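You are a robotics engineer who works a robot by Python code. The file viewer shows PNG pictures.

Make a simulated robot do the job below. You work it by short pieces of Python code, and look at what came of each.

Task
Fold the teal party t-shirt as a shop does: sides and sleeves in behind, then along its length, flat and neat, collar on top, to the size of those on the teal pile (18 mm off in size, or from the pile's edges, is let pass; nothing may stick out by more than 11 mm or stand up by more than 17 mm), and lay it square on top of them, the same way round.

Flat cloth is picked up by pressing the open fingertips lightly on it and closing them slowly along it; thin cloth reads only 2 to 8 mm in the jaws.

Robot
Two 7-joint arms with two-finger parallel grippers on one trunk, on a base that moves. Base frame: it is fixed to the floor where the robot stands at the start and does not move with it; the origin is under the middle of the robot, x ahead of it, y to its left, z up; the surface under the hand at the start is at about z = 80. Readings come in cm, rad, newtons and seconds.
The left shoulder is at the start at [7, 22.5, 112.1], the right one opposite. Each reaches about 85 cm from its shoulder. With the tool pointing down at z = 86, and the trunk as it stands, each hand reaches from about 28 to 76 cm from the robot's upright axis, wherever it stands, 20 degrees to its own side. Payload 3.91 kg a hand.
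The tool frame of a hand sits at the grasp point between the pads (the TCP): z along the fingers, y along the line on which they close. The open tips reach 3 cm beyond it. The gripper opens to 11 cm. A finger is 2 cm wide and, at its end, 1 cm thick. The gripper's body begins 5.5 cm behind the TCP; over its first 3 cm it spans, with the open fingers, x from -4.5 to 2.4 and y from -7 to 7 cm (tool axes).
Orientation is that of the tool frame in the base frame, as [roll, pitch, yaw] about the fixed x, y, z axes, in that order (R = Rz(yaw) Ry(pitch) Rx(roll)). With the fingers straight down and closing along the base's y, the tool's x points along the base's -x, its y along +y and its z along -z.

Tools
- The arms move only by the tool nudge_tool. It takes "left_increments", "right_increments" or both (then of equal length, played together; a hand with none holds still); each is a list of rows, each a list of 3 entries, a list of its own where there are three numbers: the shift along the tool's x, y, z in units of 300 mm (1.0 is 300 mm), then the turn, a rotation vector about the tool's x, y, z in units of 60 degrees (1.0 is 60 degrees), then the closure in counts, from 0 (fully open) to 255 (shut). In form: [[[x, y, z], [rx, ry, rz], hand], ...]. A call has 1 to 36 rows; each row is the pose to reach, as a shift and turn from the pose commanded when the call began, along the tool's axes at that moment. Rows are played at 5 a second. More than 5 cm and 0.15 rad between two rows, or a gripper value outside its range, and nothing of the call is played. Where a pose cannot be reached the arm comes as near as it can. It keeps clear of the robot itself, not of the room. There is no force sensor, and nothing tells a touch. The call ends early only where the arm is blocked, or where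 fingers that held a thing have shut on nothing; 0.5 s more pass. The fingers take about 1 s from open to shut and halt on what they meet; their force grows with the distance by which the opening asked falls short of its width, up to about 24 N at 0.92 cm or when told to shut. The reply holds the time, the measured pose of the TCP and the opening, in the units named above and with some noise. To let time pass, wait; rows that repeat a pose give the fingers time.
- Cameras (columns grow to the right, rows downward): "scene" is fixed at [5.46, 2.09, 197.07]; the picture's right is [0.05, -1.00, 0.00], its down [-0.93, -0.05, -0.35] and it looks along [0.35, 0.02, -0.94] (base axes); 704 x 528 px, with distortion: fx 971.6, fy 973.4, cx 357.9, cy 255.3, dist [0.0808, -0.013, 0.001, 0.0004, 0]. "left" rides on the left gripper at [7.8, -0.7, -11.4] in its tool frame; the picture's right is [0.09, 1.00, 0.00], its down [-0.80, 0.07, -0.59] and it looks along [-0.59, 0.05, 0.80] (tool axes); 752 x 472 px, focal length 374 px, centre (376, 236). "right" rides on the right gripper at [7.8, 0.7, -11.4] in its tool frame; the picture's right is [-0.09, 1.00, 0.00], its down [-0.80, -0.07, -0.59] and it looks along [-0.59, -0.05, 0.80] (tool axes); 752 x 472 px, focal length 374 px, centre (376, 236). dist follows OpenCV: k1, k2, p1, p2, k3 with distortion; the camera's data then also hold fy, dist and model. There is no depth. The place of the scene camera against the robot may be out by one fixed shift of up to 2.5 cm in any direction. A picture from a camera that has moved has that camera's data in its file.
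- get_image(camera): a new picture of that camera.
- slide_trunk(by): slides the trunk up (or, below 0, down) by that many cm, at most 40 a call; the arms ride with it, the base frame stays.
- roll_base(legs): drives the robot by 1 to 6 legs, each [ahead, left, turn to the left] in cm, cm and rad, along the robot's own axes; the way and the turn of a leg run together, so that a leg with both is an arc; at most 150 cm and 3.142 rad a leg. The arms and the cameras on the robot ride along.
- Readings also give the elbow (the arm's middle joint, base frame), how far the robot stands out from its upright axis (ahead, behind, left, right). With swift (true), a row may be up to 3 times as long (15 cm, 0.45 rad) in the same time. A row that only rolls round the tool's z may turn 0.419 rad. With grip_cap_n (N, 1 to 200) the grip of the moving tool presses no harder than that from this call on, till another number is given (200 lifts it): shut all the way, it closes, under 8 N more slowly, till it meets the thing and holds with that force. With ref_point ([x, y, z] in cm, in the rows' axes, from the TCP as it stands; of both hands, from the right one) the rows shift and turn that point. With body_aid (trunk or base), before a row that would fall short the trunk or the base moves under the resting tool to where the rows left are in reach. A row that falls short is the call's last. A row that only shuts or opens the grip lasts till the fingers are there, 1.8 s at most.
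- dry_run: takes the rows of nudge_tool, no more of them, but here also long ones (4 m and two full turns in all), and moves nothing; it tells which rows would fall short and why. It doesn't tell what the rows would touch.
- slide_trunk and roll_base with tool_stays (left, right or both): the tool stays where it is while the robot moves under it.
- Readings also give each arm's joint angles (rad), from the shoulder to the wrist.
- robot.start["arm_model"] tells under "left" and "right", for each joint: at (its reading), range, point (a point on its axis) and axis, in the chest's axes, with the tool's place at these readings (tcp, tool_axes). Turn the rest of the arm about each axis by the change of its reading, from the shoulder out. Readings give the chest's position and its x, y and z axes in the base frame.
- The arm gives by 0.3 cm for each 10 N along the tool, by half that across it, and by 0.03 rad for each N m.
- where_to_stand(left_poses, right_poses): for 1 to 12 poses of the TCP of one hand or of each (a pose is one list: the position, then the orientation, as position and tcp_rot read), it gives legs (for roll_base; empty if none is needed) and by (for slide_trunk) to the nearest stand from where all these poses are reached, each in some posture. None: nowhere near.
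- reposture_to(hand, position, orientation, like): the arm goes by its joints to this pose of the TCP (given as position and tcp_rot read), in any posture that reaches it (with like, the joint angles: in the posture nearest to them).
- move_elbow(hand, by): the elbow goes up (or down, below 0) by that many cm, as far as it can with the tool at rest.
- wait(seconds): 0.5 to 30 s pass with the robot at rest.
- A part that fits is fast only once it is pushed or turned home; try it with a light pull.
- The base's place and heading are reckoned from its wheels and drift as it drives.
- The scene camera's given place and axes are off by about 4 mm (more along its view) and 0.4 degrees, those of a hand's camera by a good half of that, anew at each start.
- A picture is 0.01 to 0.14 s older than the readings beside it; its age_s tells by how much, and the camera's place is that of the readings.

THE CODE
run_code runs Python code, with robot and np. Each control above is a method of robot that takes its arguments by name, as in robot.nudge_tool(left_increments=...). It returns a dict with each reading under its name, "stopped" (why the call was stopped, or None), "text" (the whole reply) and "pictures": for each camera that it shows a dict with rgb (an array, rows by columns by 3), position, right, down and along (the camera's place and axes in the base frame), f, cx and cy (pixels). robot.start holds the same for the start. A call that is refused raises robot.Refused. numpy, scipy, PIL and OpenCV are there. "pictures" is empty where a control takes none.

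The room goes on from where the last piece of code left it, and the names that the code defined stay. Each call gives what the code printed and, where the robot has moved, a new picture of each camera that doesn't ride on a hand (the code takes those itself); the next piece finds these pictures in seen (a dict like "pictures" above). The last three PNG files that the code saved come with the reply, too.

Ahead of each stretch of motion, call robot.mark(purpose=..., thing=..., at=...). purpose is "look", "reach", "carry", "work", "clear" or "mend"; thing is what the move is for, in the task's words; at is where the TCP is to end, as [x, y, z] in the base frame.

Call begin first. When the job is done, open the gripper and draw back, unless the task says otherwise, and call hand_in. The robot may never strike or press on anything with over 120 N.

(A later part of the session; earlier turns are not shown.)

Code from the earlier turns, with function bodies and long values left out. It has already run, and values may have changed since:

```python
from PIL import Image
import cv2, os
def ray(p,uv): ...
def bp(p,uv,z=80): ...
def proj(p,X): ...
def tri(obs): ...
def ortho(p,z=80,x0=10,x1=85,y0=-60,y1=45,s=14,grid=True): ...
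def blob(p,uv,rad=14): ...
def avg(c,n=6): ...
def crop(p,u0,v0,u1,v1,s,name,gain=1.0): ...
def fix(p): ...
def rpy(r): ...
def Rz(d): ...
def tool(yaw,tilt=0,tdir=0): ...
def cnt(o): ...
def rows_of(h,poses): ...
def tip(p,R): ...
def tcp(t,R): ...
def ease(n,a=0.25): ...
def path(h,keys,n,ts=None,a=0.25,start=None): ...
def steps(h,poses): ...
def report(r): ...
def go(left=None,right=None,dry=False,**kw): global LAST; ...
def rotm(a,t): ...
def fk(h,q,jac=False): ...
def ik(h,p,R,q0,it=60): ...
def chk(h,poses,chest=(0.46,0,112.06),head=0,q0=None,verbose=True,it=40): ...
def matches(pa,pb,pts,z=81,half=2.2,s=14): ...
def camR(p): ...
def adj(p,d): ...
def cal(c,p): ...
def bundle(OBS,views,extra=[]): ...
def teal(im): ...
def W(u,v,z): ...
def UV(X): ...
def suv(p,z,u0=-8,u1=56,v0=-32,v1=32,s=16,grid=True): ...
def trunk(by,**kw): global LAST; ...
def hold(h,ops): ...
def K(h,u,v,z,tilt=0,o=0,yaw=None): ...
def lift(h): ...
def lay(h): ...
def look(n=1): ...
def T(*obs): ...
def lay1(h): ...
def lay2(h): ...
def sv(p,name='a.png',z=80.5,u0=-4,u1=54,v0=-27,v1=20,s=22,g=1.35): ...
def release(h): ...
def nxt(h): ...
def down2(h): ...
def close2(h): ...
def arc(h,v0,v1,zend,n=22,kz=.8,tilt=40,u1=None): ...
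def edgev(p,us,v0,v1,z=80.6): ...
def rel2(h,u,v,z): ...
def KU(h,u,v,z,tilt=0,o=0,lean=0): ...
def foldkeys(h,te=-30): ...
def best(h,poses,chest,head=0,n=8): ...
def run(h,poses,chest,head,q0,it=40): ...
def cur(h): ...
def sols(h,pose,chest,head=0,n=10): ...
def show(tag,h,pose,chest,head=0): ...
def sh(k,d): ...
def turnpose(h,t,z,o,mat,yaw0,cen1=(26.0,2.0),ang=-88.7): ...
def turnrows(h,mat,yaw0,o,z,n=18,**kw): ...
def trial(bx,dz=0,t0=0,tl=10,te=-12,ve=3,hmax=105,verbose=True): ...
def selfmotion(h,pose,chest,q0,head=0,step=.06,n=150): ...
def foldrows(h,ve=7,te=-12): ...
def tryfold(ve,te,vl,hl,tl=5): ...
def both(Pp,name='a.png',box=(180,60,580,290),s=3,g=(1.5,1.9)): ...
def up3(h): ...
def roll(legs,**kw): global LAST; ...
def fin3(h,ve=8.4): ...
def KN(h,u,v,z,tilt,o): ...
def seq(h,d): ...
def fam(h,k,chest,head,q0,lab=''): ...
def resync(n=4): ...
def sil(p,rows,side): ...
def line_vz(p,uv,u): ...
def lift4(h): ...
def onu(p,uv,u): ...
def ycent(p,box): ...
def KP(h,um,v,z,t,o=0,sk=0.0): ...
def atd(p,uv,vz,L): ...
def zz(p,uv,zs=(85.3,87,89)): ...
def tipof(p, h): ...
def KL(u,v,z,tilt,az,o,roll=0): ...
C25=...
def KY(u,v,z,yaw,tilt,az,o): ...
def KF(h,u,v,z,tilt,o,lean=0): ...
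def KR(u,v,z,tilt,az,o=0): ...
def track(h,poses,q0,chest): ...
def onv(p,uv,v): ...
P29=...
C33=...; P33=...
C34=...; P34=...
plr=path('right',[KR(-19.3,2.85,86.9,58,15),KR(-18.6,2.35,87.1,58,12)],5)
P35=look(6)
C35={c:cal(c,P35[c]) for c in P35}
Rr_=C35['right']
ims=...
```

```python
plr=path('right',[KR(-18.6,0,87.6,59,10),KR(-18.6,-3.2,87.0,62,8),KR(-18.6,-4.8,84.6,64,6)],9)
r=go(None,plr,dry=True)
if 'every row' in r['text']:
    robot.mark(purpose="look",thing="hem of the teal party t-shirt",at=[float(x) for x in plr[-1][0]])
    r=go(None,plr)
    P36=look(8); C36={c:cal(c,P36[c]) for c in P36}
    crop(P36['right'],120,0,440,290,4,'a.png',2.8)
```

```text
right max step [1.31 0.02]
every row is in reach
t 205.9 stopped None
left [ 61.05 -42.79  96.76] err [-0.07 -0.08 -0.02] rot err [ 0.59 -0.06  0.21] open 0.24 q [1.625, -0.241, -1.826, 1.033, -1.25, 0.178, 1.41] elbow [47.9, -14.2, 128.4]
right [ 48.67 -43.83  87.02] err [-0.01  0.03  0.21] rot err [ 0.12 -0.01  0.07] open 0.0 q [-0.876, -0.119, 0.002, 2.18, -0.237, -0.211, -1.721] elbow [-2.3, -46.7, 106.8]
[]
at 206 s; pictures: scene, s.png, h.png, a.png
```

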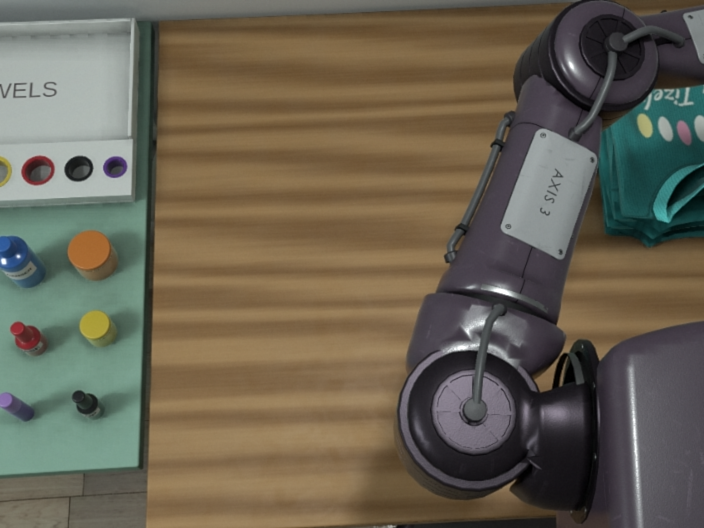

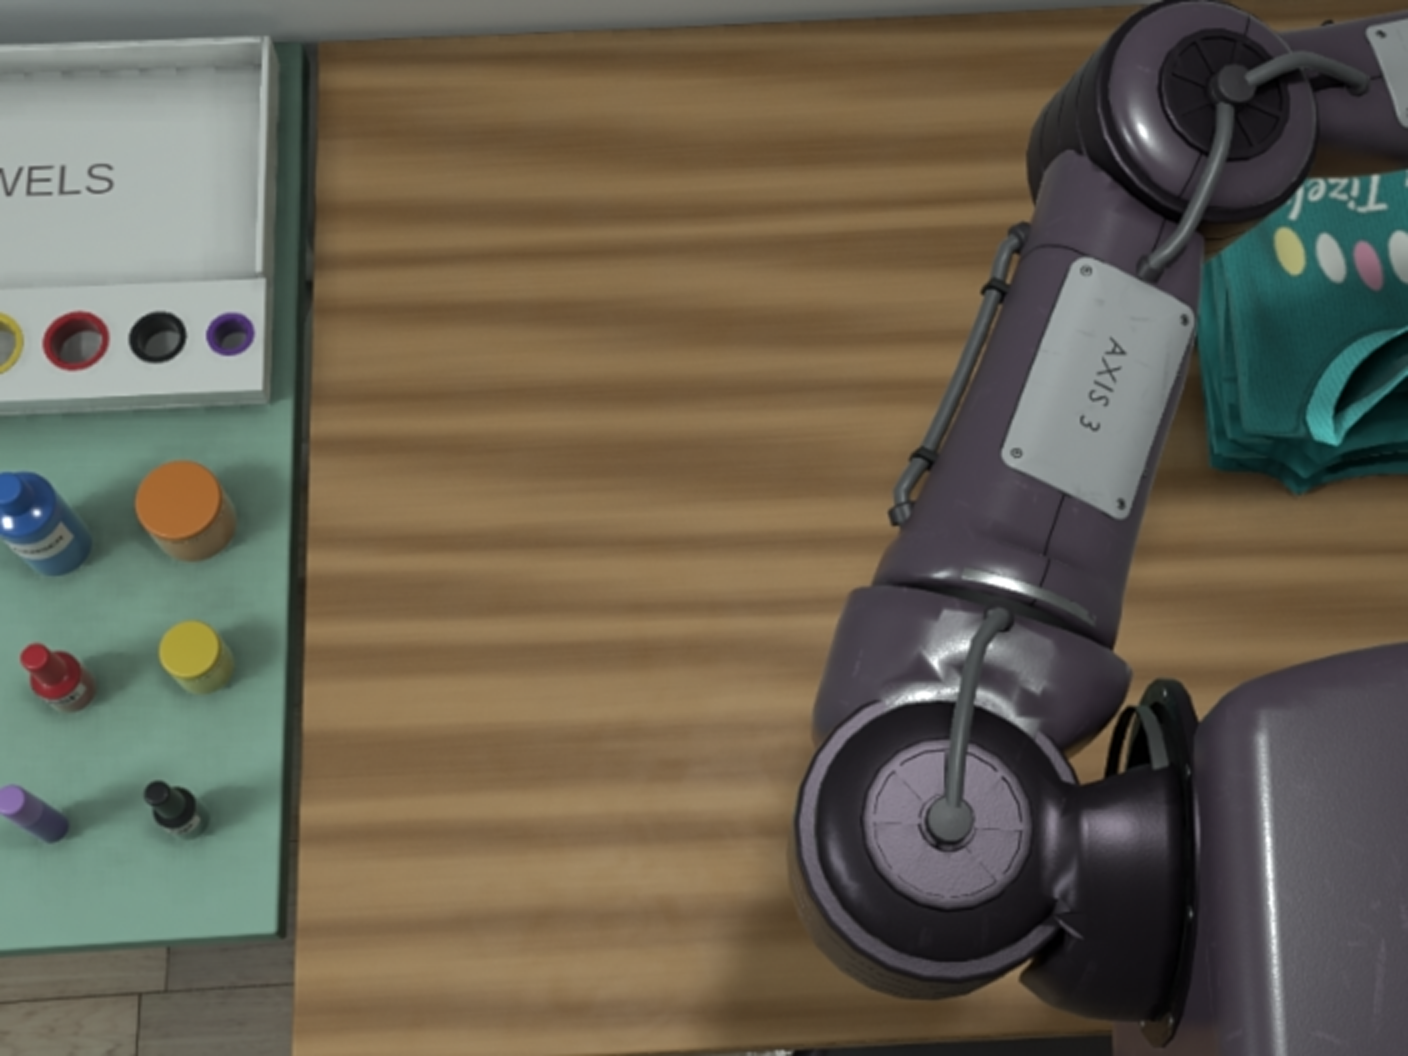

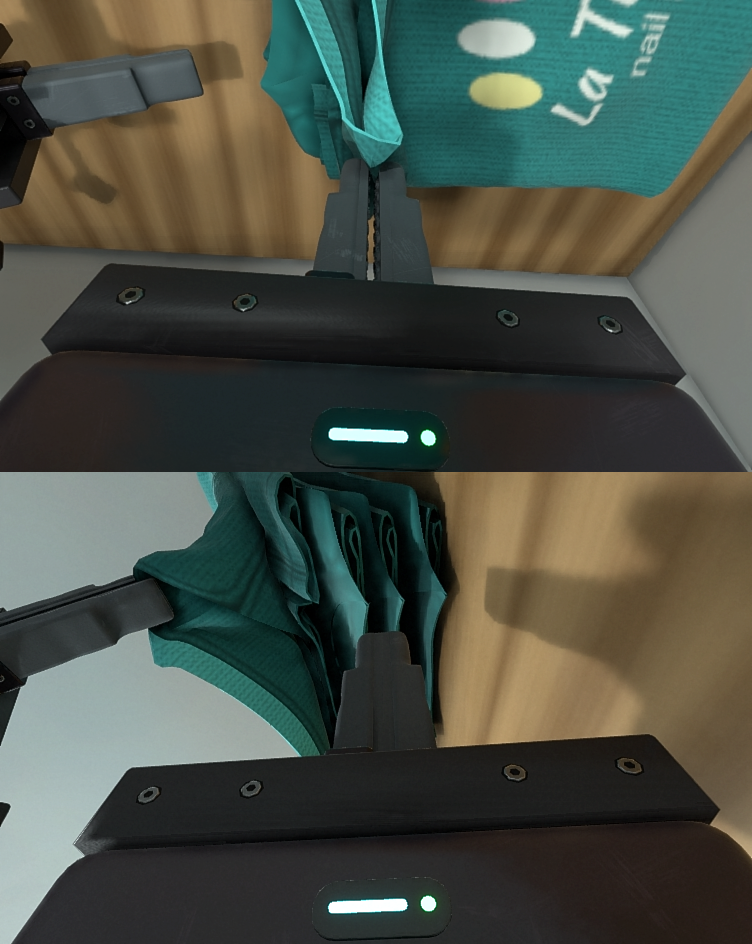

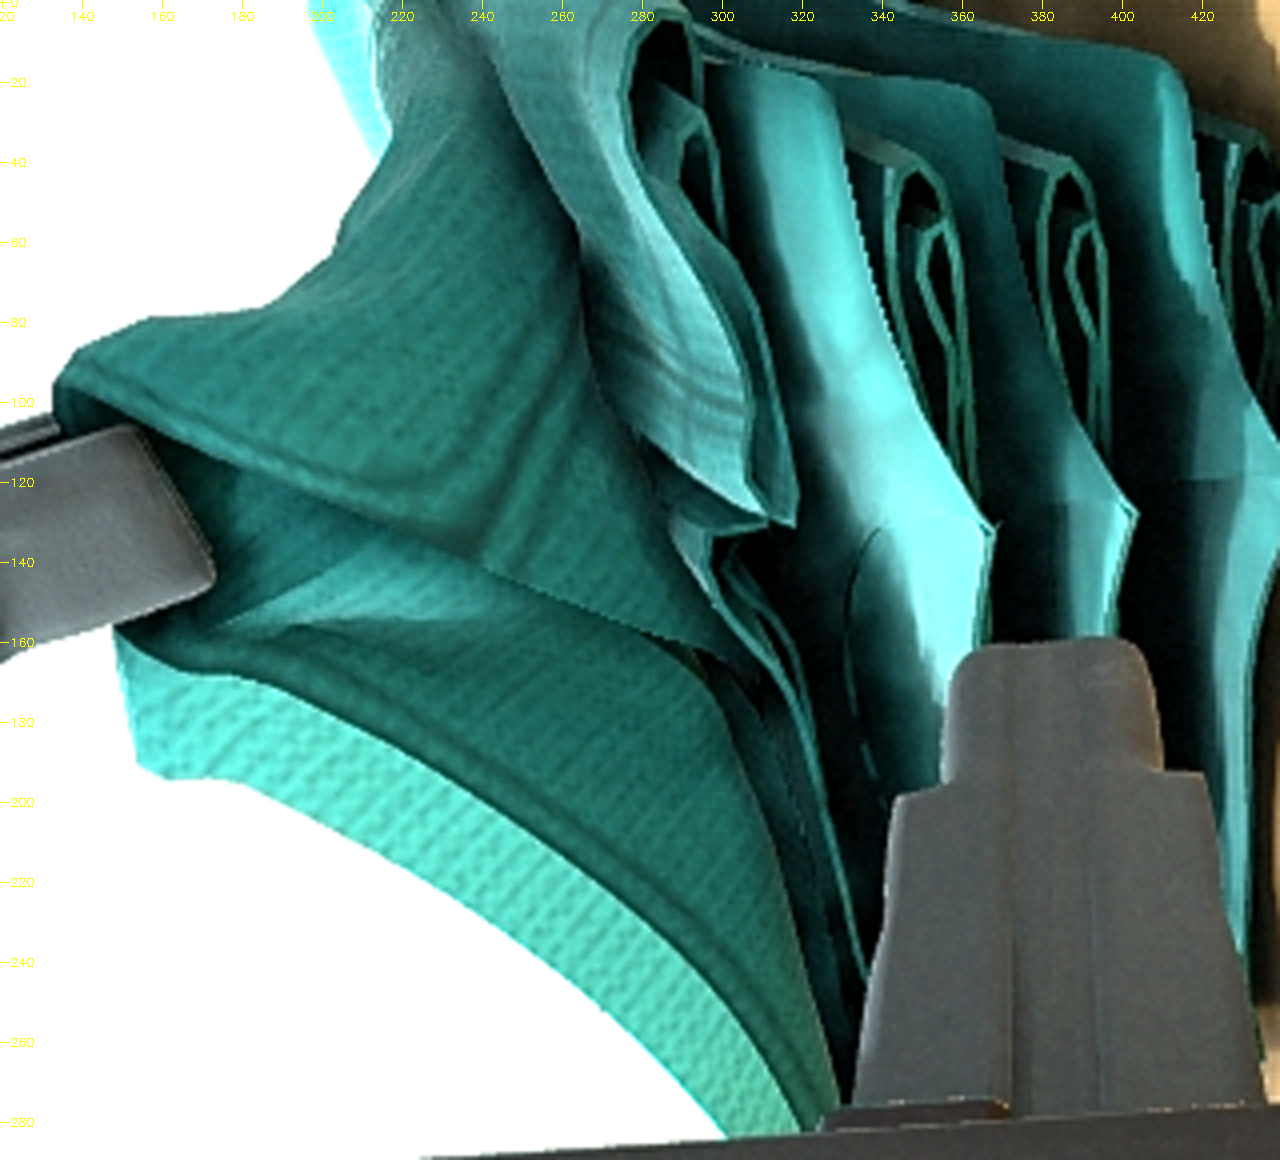

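```python
Rr_=C36['right'];print(UV(Rr_['position']),Rr_['position'][2])
for nm,uv in (('ripple inner',(297,136)),('ripple outer',(303,137)),('foot',(321,182)),('flat',(330,220)),('loop top',(276,25)),('loop tip',(286,1)),('loop bottom',(294,20))): print(nm,[onv(Rr_,uv,v) for v in (3.0,3.5,4.0)])
crop(P36['right'],260,90,350,210,9,'a.png',4.5)
crop(P36['left'],250,20,430,200,6,'b.png',2.4)
```

```text
[[-27.45 -16.57]] 91.71668791267872
ripple inner [array([-17.76,   3.  ,  87.5 ]), array([-17.51,   3.5 ,  87.4 ]), array([-17.26,   4.  ,  87.29])]
ripple outer [array([-17.61,   3.  ,  87.18]), array([-17.36,   3.5 ,  87.06]), array([-17.11,   4.  ,  86.95])]
foot [array([-14.36,   3.  ,  86.59]), array([-14.03,   3.5 ,  86.46]), array([-13.69,   4.  ,  86.33])]
flat [array([-11.18,   3.  ,  86.42]), array([-10.77,   3.5 ,  86.29]), array([-10.35,   4.  ,  86.15])]
loop top [array([-23.33,   3.  ,  87.43]), array([-23.22,   3.5 ,  87.32]), array([-23.12,   4.  ,  87.21])]
loop tip [array([-24.21,   3.  ,  86.76]), array([-24.12,   3.5 ,  86.63]), array([-24.04,   4.  ,  86.5 ])]
loop bottom [array([-23.41,   3.  ,  86.54]), array([-23.31,   3.5 ,  86.41]), array([-23.21,   4.  ,  86.28])]
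at 206 s; pictures: a.png, b.png
```

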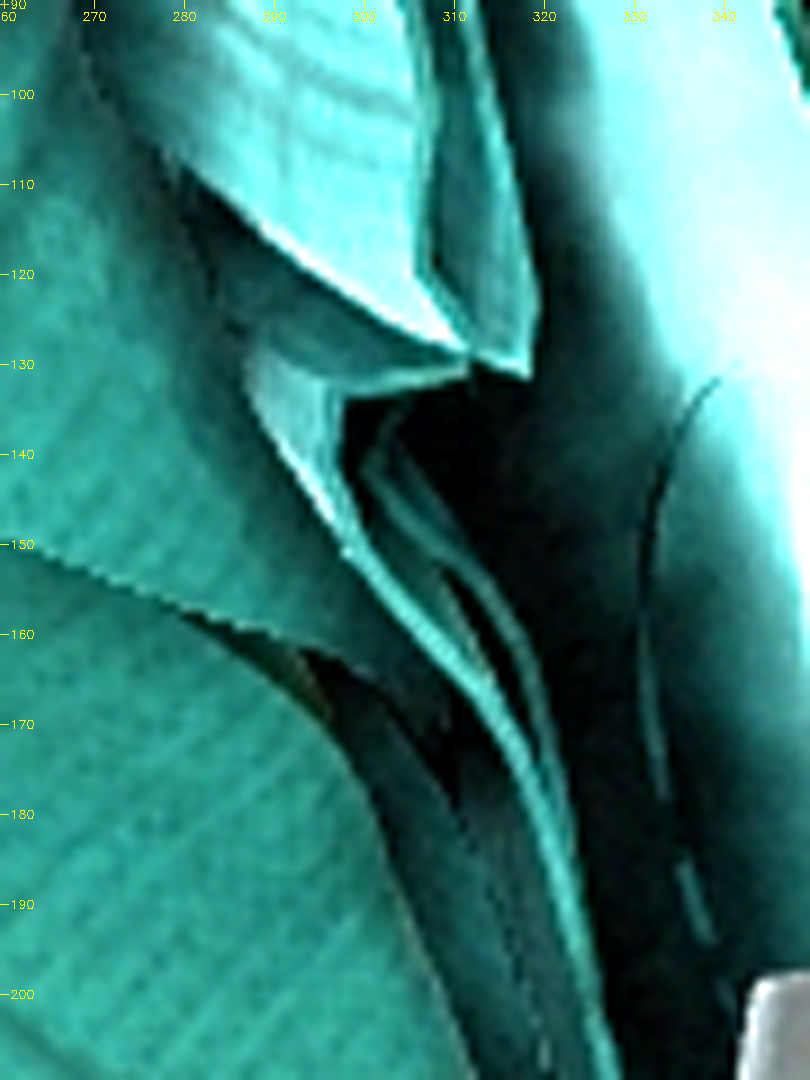

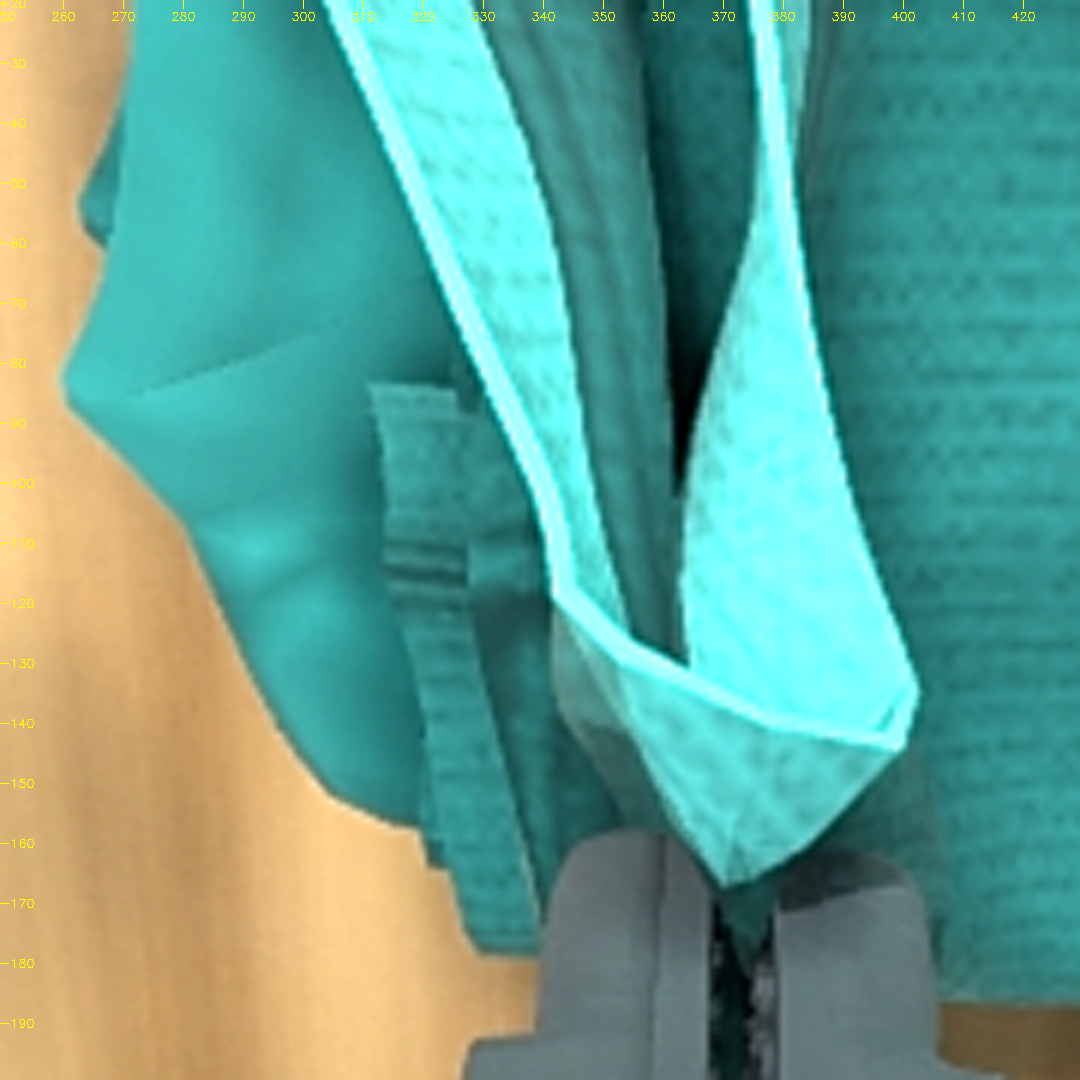

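```python
a=path('right',[KR(-19.3,-3.9,87.2,61,9),KR(-21.3,1.5,88.0,58,14),KR(-21.7,4.8,87.6,58,15),KR(-21.7,5.1,86.55,58,15)],12,ts=[1.5,4,5.8,7])
b=path('right',[KR(-20.4,5.15,86.5,58,15)],5,start=a[-1])
plr=a+b
r=go(None,plr,dry=True)
if 'every row' in r['text']:
    robot.mark(purpose="mend",thing="side flap at the hem of the teal party t-shirt",at=[float(x) for x in plr[-1][0]])
    r=go(None,plr)
    P37=look(6); C37={c:cal(c,P37[c]) for c in P37}
    crop(P37['right'],200,20,520,280,4,'a.png',2.8)
```

```text
right max step [2.06 0.03]
every row is in reach
t 209.8 stopped None
left [ 61.07 -42.77  96.75] err [-0.05 -0.06 -0.03] rot err [ 0.59 -0.06  0.21] open 0.24 q [1.627, -0.239, -1.824, 1.038, -1.25, 0.176, 1.412] elbow [47.9, -14.1, 128.5]
right [ 59.08 -44.88  89.11] err [-0.    0.03  0.17] rot err [ 0.33 -0.08 -0.05] open 0.0 q [-0.442, 0.068, 0.08, 2.066, -0.473, -0.565, -1.435] elbow [8.3, -52.4, 99.5]
[]
at 210 s; pictures: scene, s.png, h.png, a.png
```

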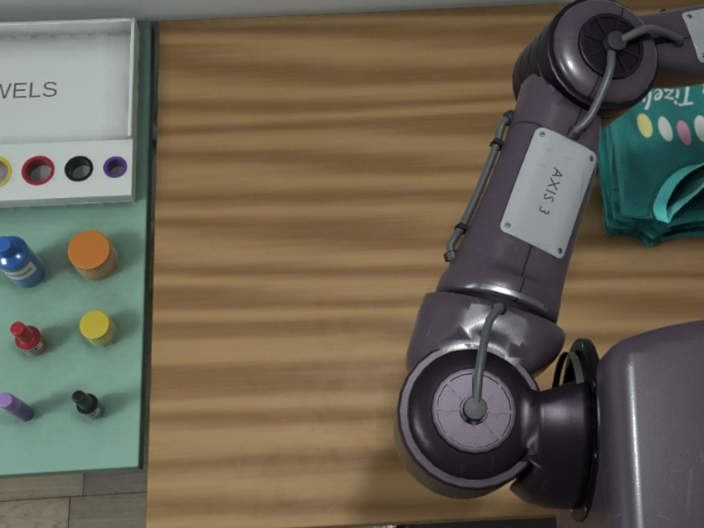

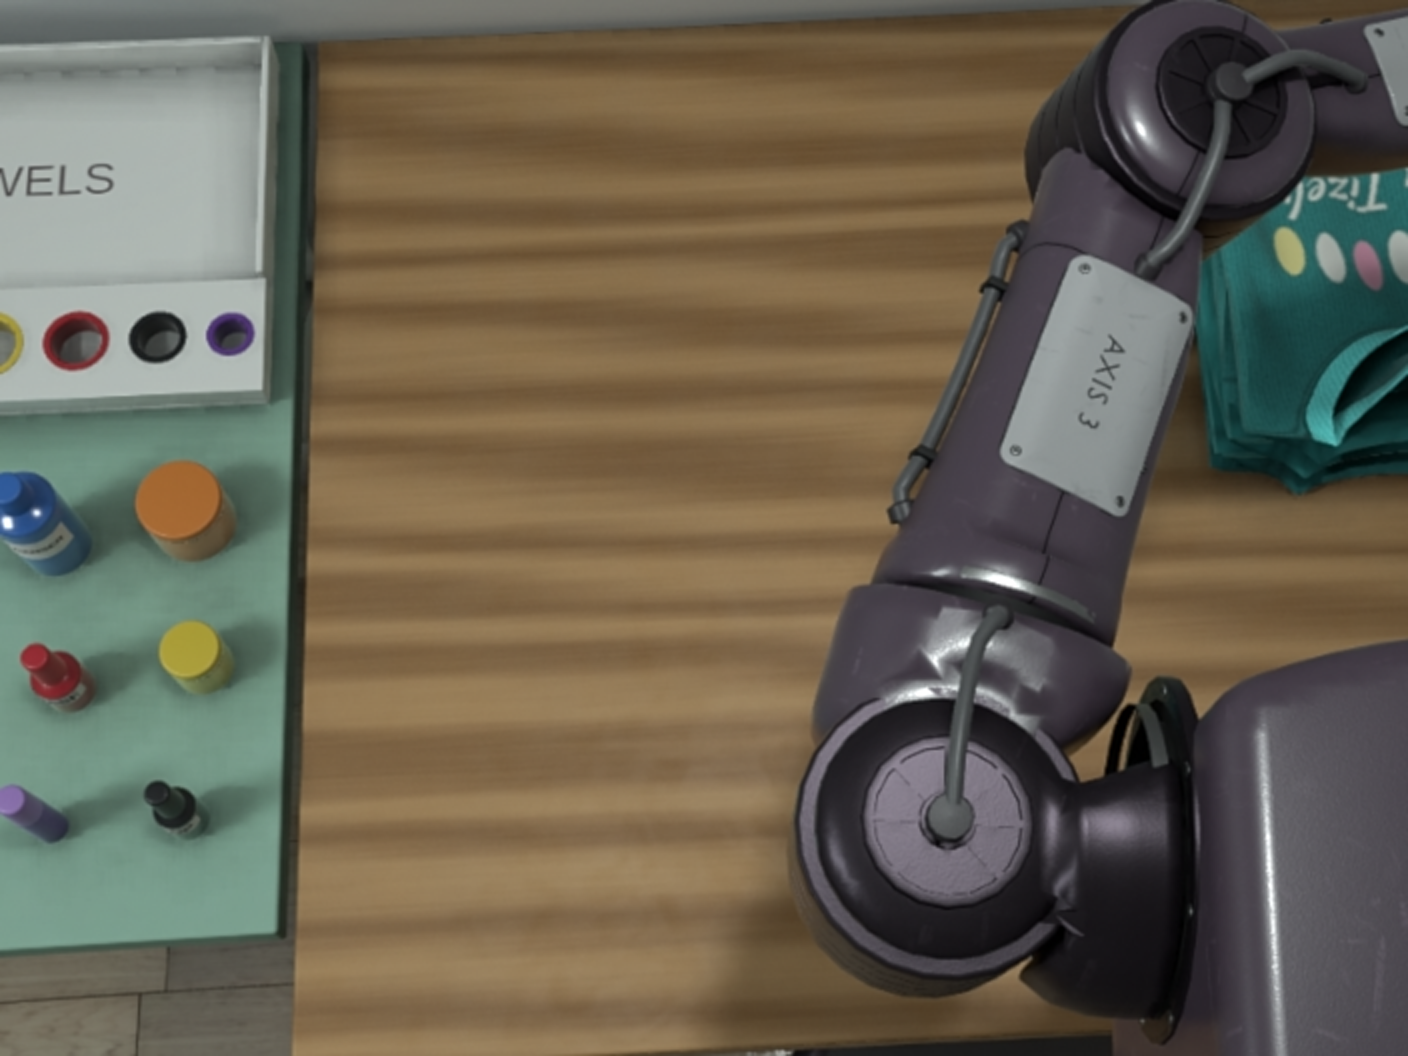

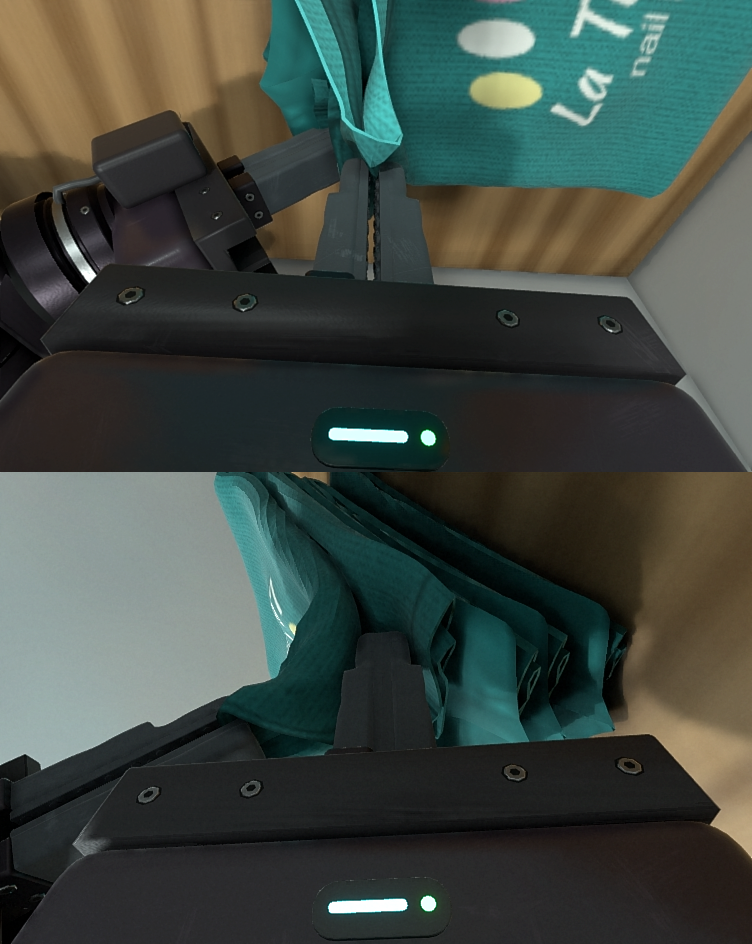

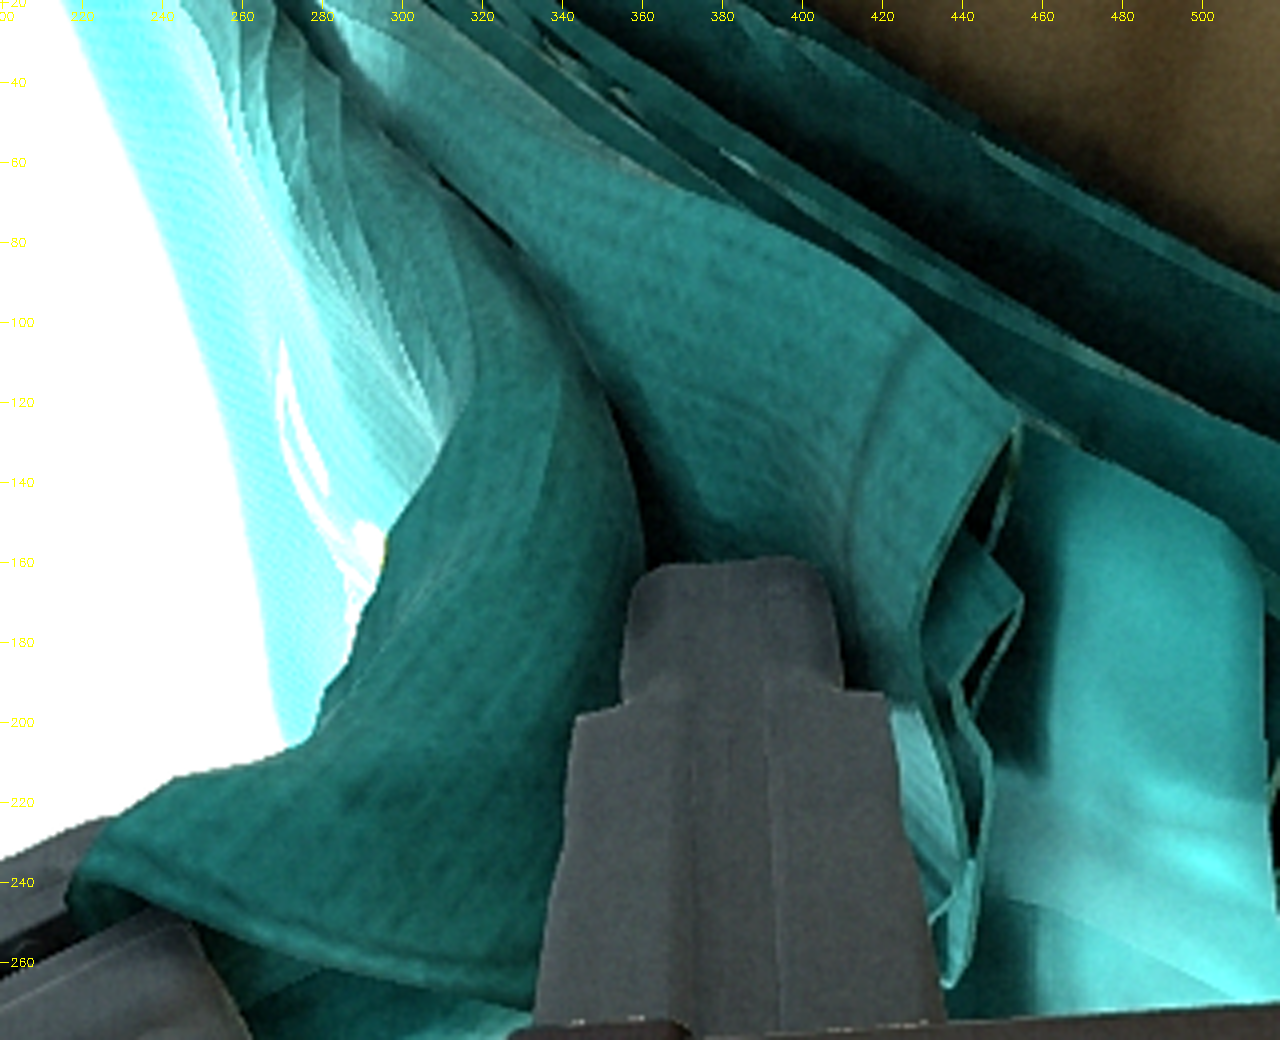

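```python
Rr_=C37['right']
for nm,uv in (('outer tip',(454,124)),('inner tip',(455,169))): print(nm,[onv(Rr_,uv,v) for v in (2.9,3.3,3.7)])
for uv in ((420,92),(385,72),(345,52)): print(uv,zz(Rr_,uv,(86.2,86.8)))
print(zz(C37['left'],(312,78),(86.6,)),zz(C36['left'],(311,84),(86.6,)))
crop(P37['left'],250,20,430,200,6,'b.png',2.4)
```

```text
outer tip [array([-24.3 ,   2.9 ,  87.06]), array([-23.94,   3.3 ,  86.63]), array([-23.58,   3.7 ,  86.21])]
inner tip [array([-22.29,   2.9 ,  86.49]), array([-21.82,   3.3 ,  86.03]), array([-21.35,   3.7 ,  85.58])]
(420, 92) [array([-23.8,   5.7,  86.2]), array([-24.3,   5. ,  86.8])]
(385, 72) [array([-23.5,   8.1,  86.2]), array([-24. ,   7.2,  86.8])]
(345, 52) [array([-23. ,  11.5,  86.2]), array([-23.5,  10.4,  86.8])]
[array([-17.8,   2.1,  86.6])] [array([-18.2,   2. ,  86.6])]
at 210 s; pictures: b.png
```

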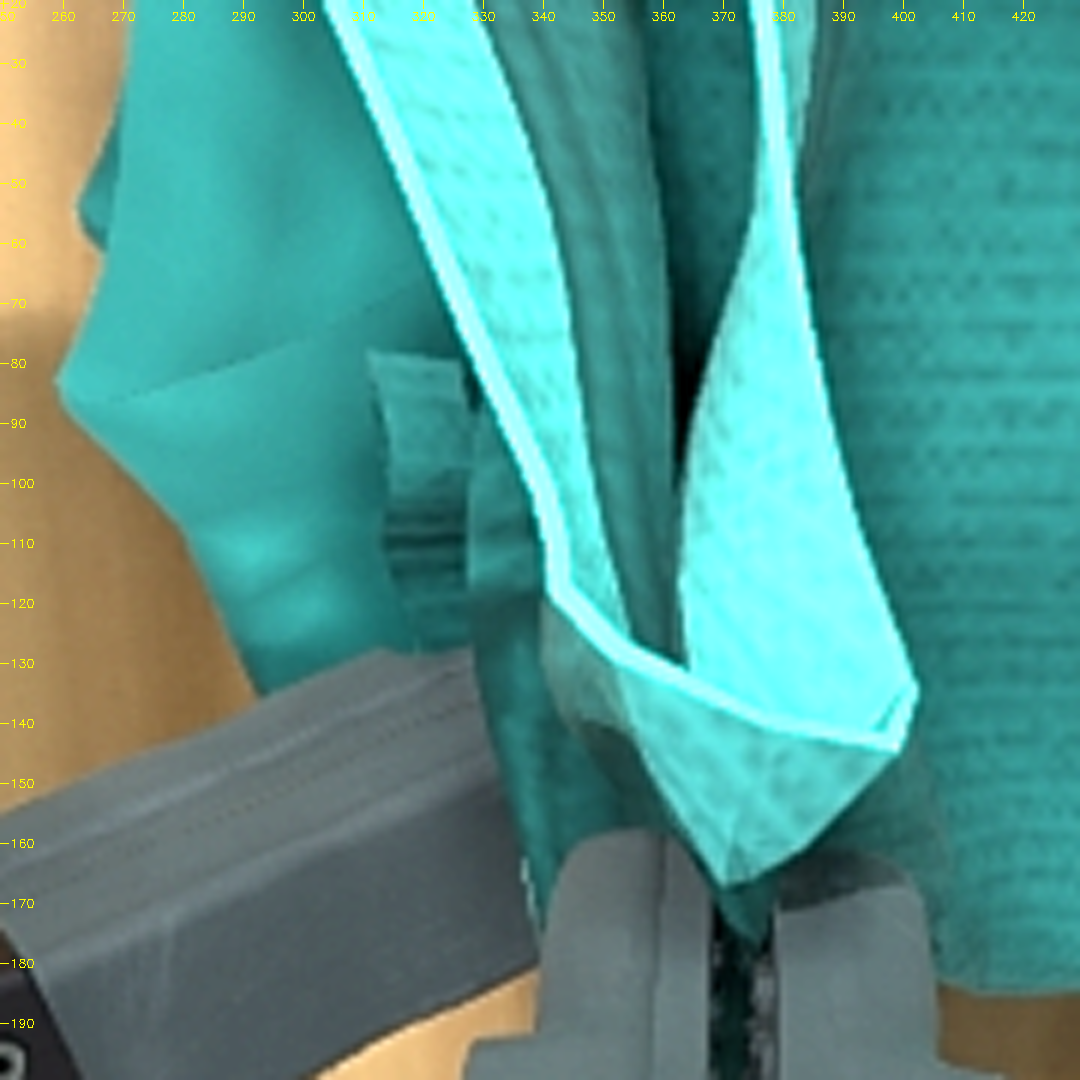

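```python
a=path('right',[KR(-20.4,5.15,86.24,58,15),KR(-19.75,5.15,86.24,58,15)],5,ts=[1,2.4])
b=path('right',[KR(-19.75,5.0,87.4,58,15),KR(-20.0,2.5,88.2,58,14),KR(-20.6,-3.0,87.5,60,11),KR(-21.5,-7.3,85.4,60,9)],13,ts=[1.2,2.6,5,7.3],start=a[-1])
plr=a+b
r=go(None,plr,dry=True)
if 'every row' in r['text']:
    robot.mark(purpose="mend",thing="side flap at the hem of the teal party t-shirt",at=[float(x) for x in a[-1][0]])
    r=go(None,plr)
    P38=look(8); C38={c:cal(c,P38[c]) for c in P38}
    crop(P38['right'],120,0,420,260,4,'a.png',2.8)
```

```text
right max step [1.77 0.02]
every row is in reach
t 213.6 stopped None
left [ 61.05 -42.77  96.75] err [-0.07 -0.06 -0.03] rot err [ 0.59 -0.06  0.21] open 0.24 q [1.625, -0.241, -1.826, 1.033, -1.25, 0.178, 1.41] elbow [47.9, -14.2, 128.4]
right [ 46.69 -47.1   87.9 ] err [ 0.03 -0.03  0.13] rot err [ 0.3  -0.    0.17] open 0.0 q [-0.929, -0.016, 0.124, 2.264, -0.36, -0.271, -1.564] elbow [-3.6, -50.1, 107.8]
[]
at 214 s; pictures: scene, s.png, h.png, a.png
```

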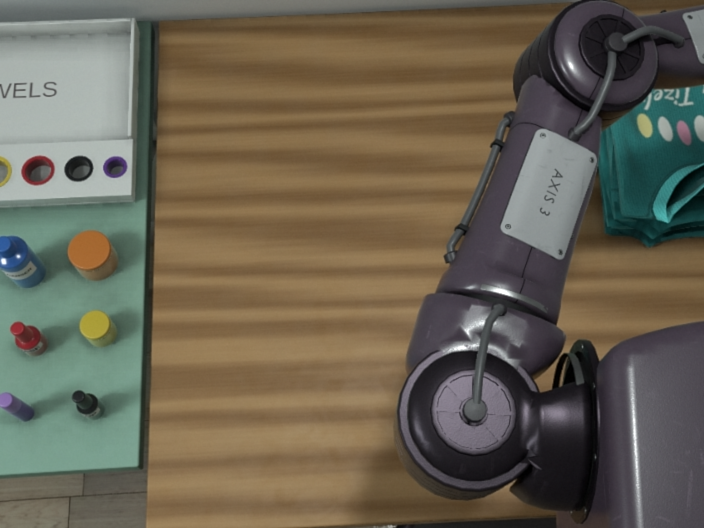

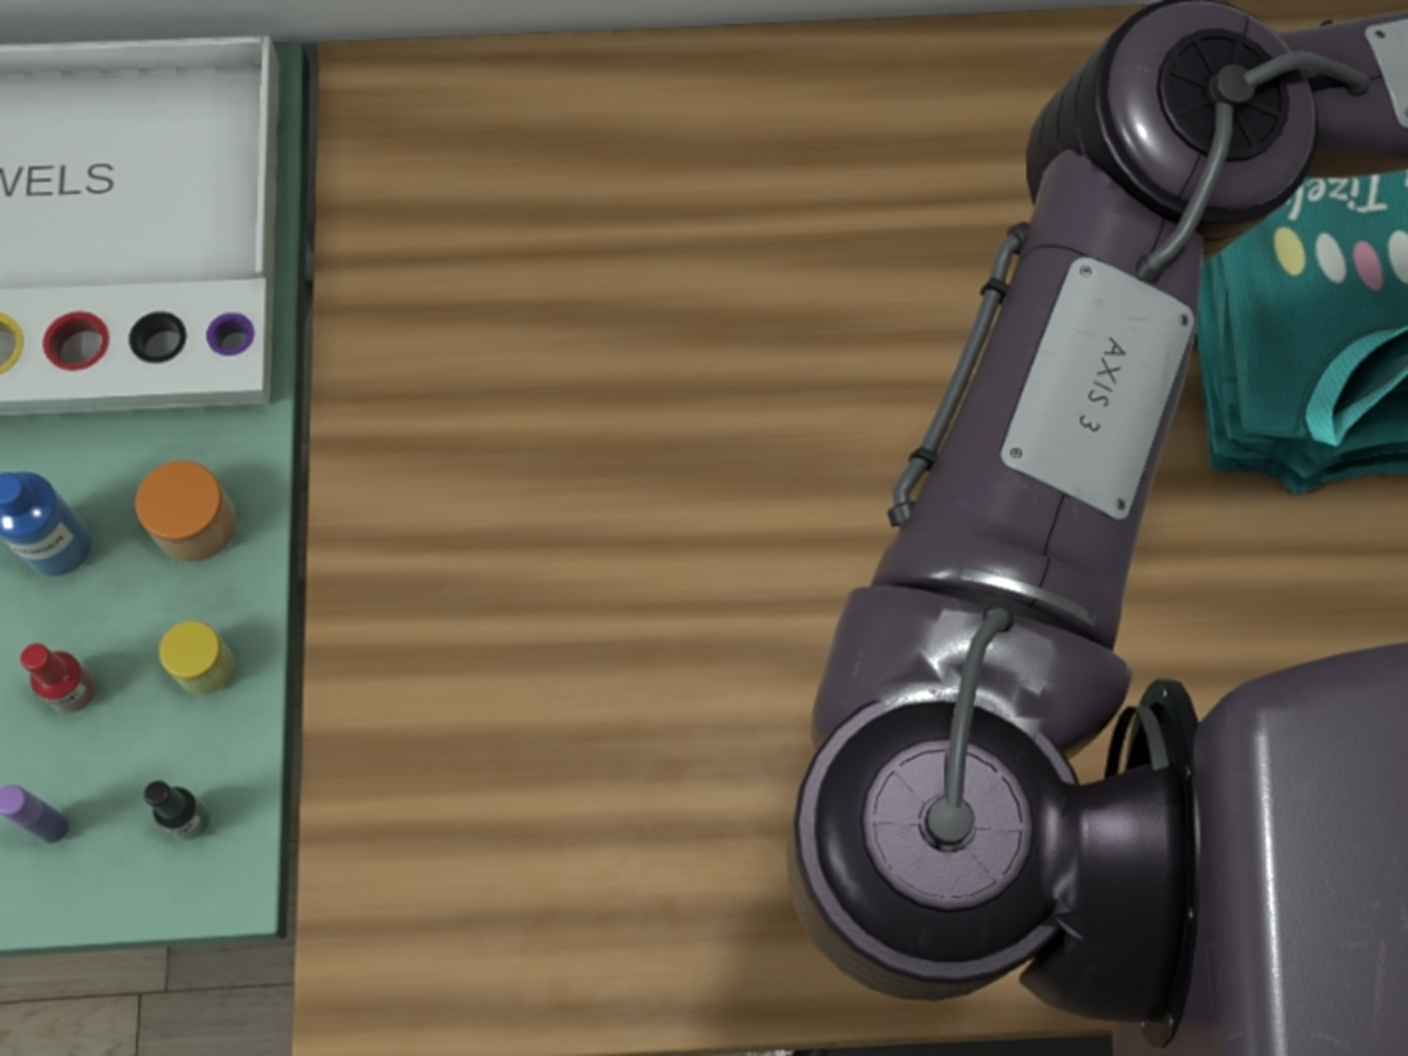

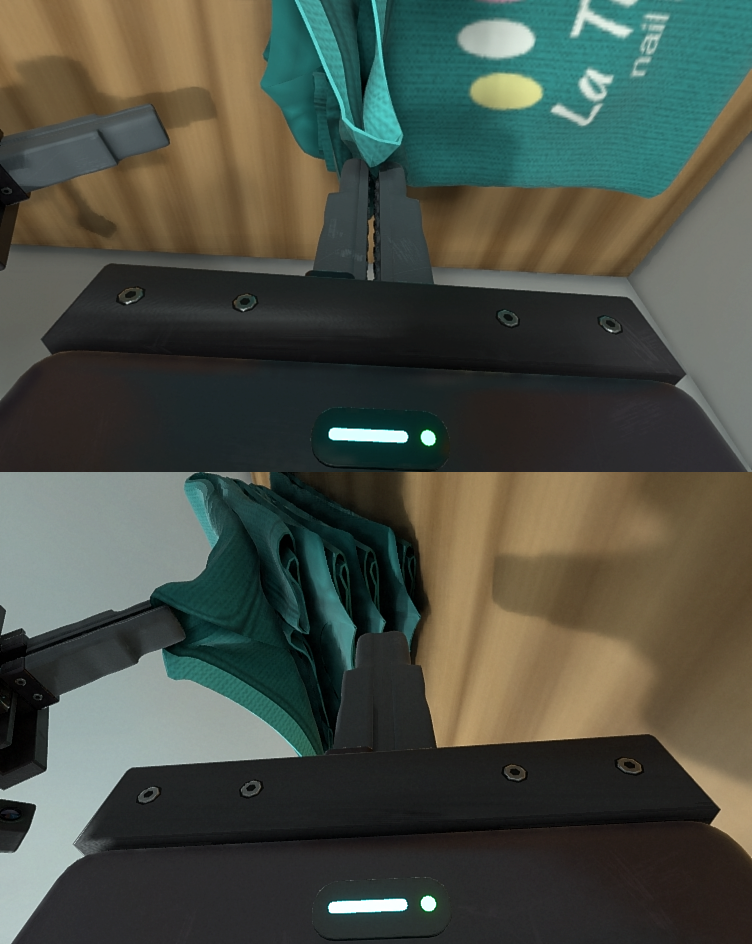

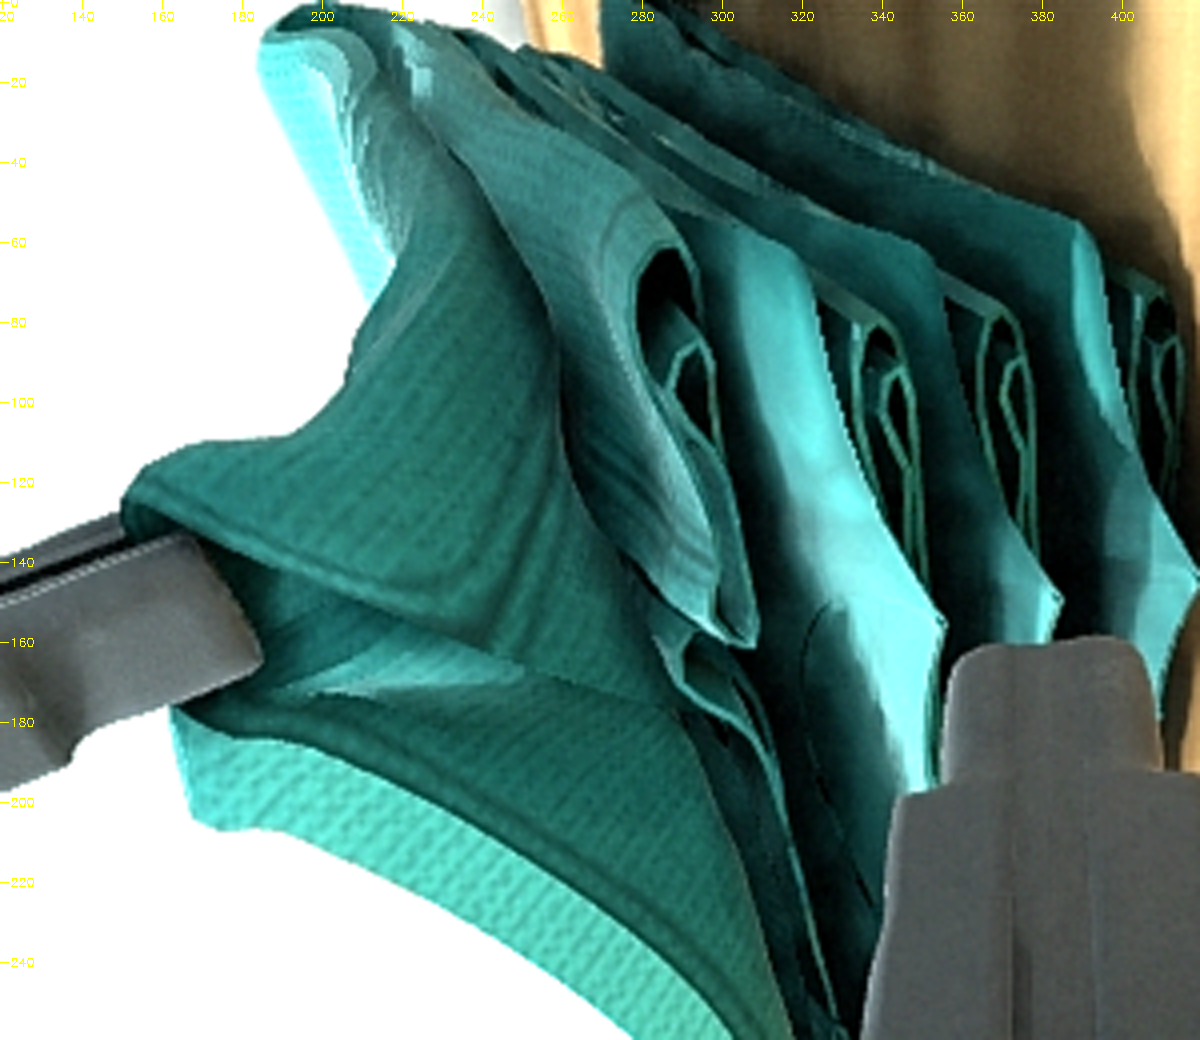

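```python
Rr_=C38['right'];print(UV(Rr_['position']),Rr_['position'][2])
for nm,uv in (('ripple',(289,166)),('loop top',(279,78)),('loop tip',(288,60))): print(nm,[onv(Rr_,uv,v) for v in (3.0,3.3,3.7)])
for uv in ((278,47),(258,33),(240,20)): print(uv,zz(Rr_,uv,(86.3,86.8)))
print('scene left shoulder now/before',zz(C38['scene'],(621,215),(87,)),zz(C25['scene'],(617.5,212),(87,)))
```

```text
[[-30.98 -18.05]] 93.26492613155702
ripple [array([-16.97,   3.  ,  87.9 ]), array([-16.77,   3.3 ,  87.82]), array([-16.5 ,   3.7 ,  87.72])]
loop top [array([-22.64,   3.  ,  87.41]), array([-22.52,   3.3 ,  87.33]), array([-22.37,   3.7 ,  87.22])]
loop tip [array([-23.48,   3.  ,  86.72]), array([-23.37,   3.3 ,  86.63]), array([-23.23,   3.7 ,  86.5 ])]
(278, 47) [array([-23.3,   5.9,  86.3]), array([-23.8,   4.2,  86.8])]
(258, 33) [array([-23.1,  10. ,  86.3]), array([-23.6,   8. ,  86.8])]
(240, 20) [array([-22.9,  14.6,  86.3]), array([-23.5,  12.2,  86.8])]
scene left shoulder now/before [array([-3.6, -0.4, 87. ])] [array([-3.2,  0.1, 87. ])]
at 214 s; pictures: none, as the robot has not moved
```

```python
a=path('left',[KF('left',-20.4,3.7,91.8,6,0,6),KF('left',-21.2,2.4,89.2,12,0,5),KF('left',-21.4,2.0,87.7,15,0,4)],11)
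b=[KF('left',-21.4,1.95,87.7,15,o,4) for o in (1.3,1.8,2.4,3.0,3.5,3.8)]
b[0]=(KF('left',-21.4,1.95,87.7,15,.7,4)[0],b[0][1],1.3)
pl=a+b
r=go(pl,None,dry=True)
if 'every row' in r['text']:
    robot.mark(purpose="mend",thing="right shoulder of the teal party t-shirt",at=[float(x) for x in pl[-1][0]])
    r=go(pl,None)
    P39=look(6); C39={c:cal(c,P39[c]) for c in P39}
    crop(P39['right'],150,0,420,260,4,'a.png',2.6)
```

```text
left max step [0.95 0.03]
every row is in reach
t 217.3 stopped None
left [ 55.18 -45.58  90.02] err [-0.09  0.03 -0.08] rot err [ 0.6   0.24 -0.05] open 3.77 q [1.517, -0.368, -1.934, 1.176, -1.199, -0.183, 1.67] elbow [46.5, -17.7, 125.2]
right [ 46.6  -47.06  87.94] err [-0.06  0.01  0.17] rot err [0.27 0.11 0.17] open 0.0 q [-0.932, -0.016, 0.122, 2.265, -0.358, -0.271, -1.566] elbow [-3.6, -50.0, 107.9]
[]
at 217 s; pictures: scene, s.png, h.png, a.png
```

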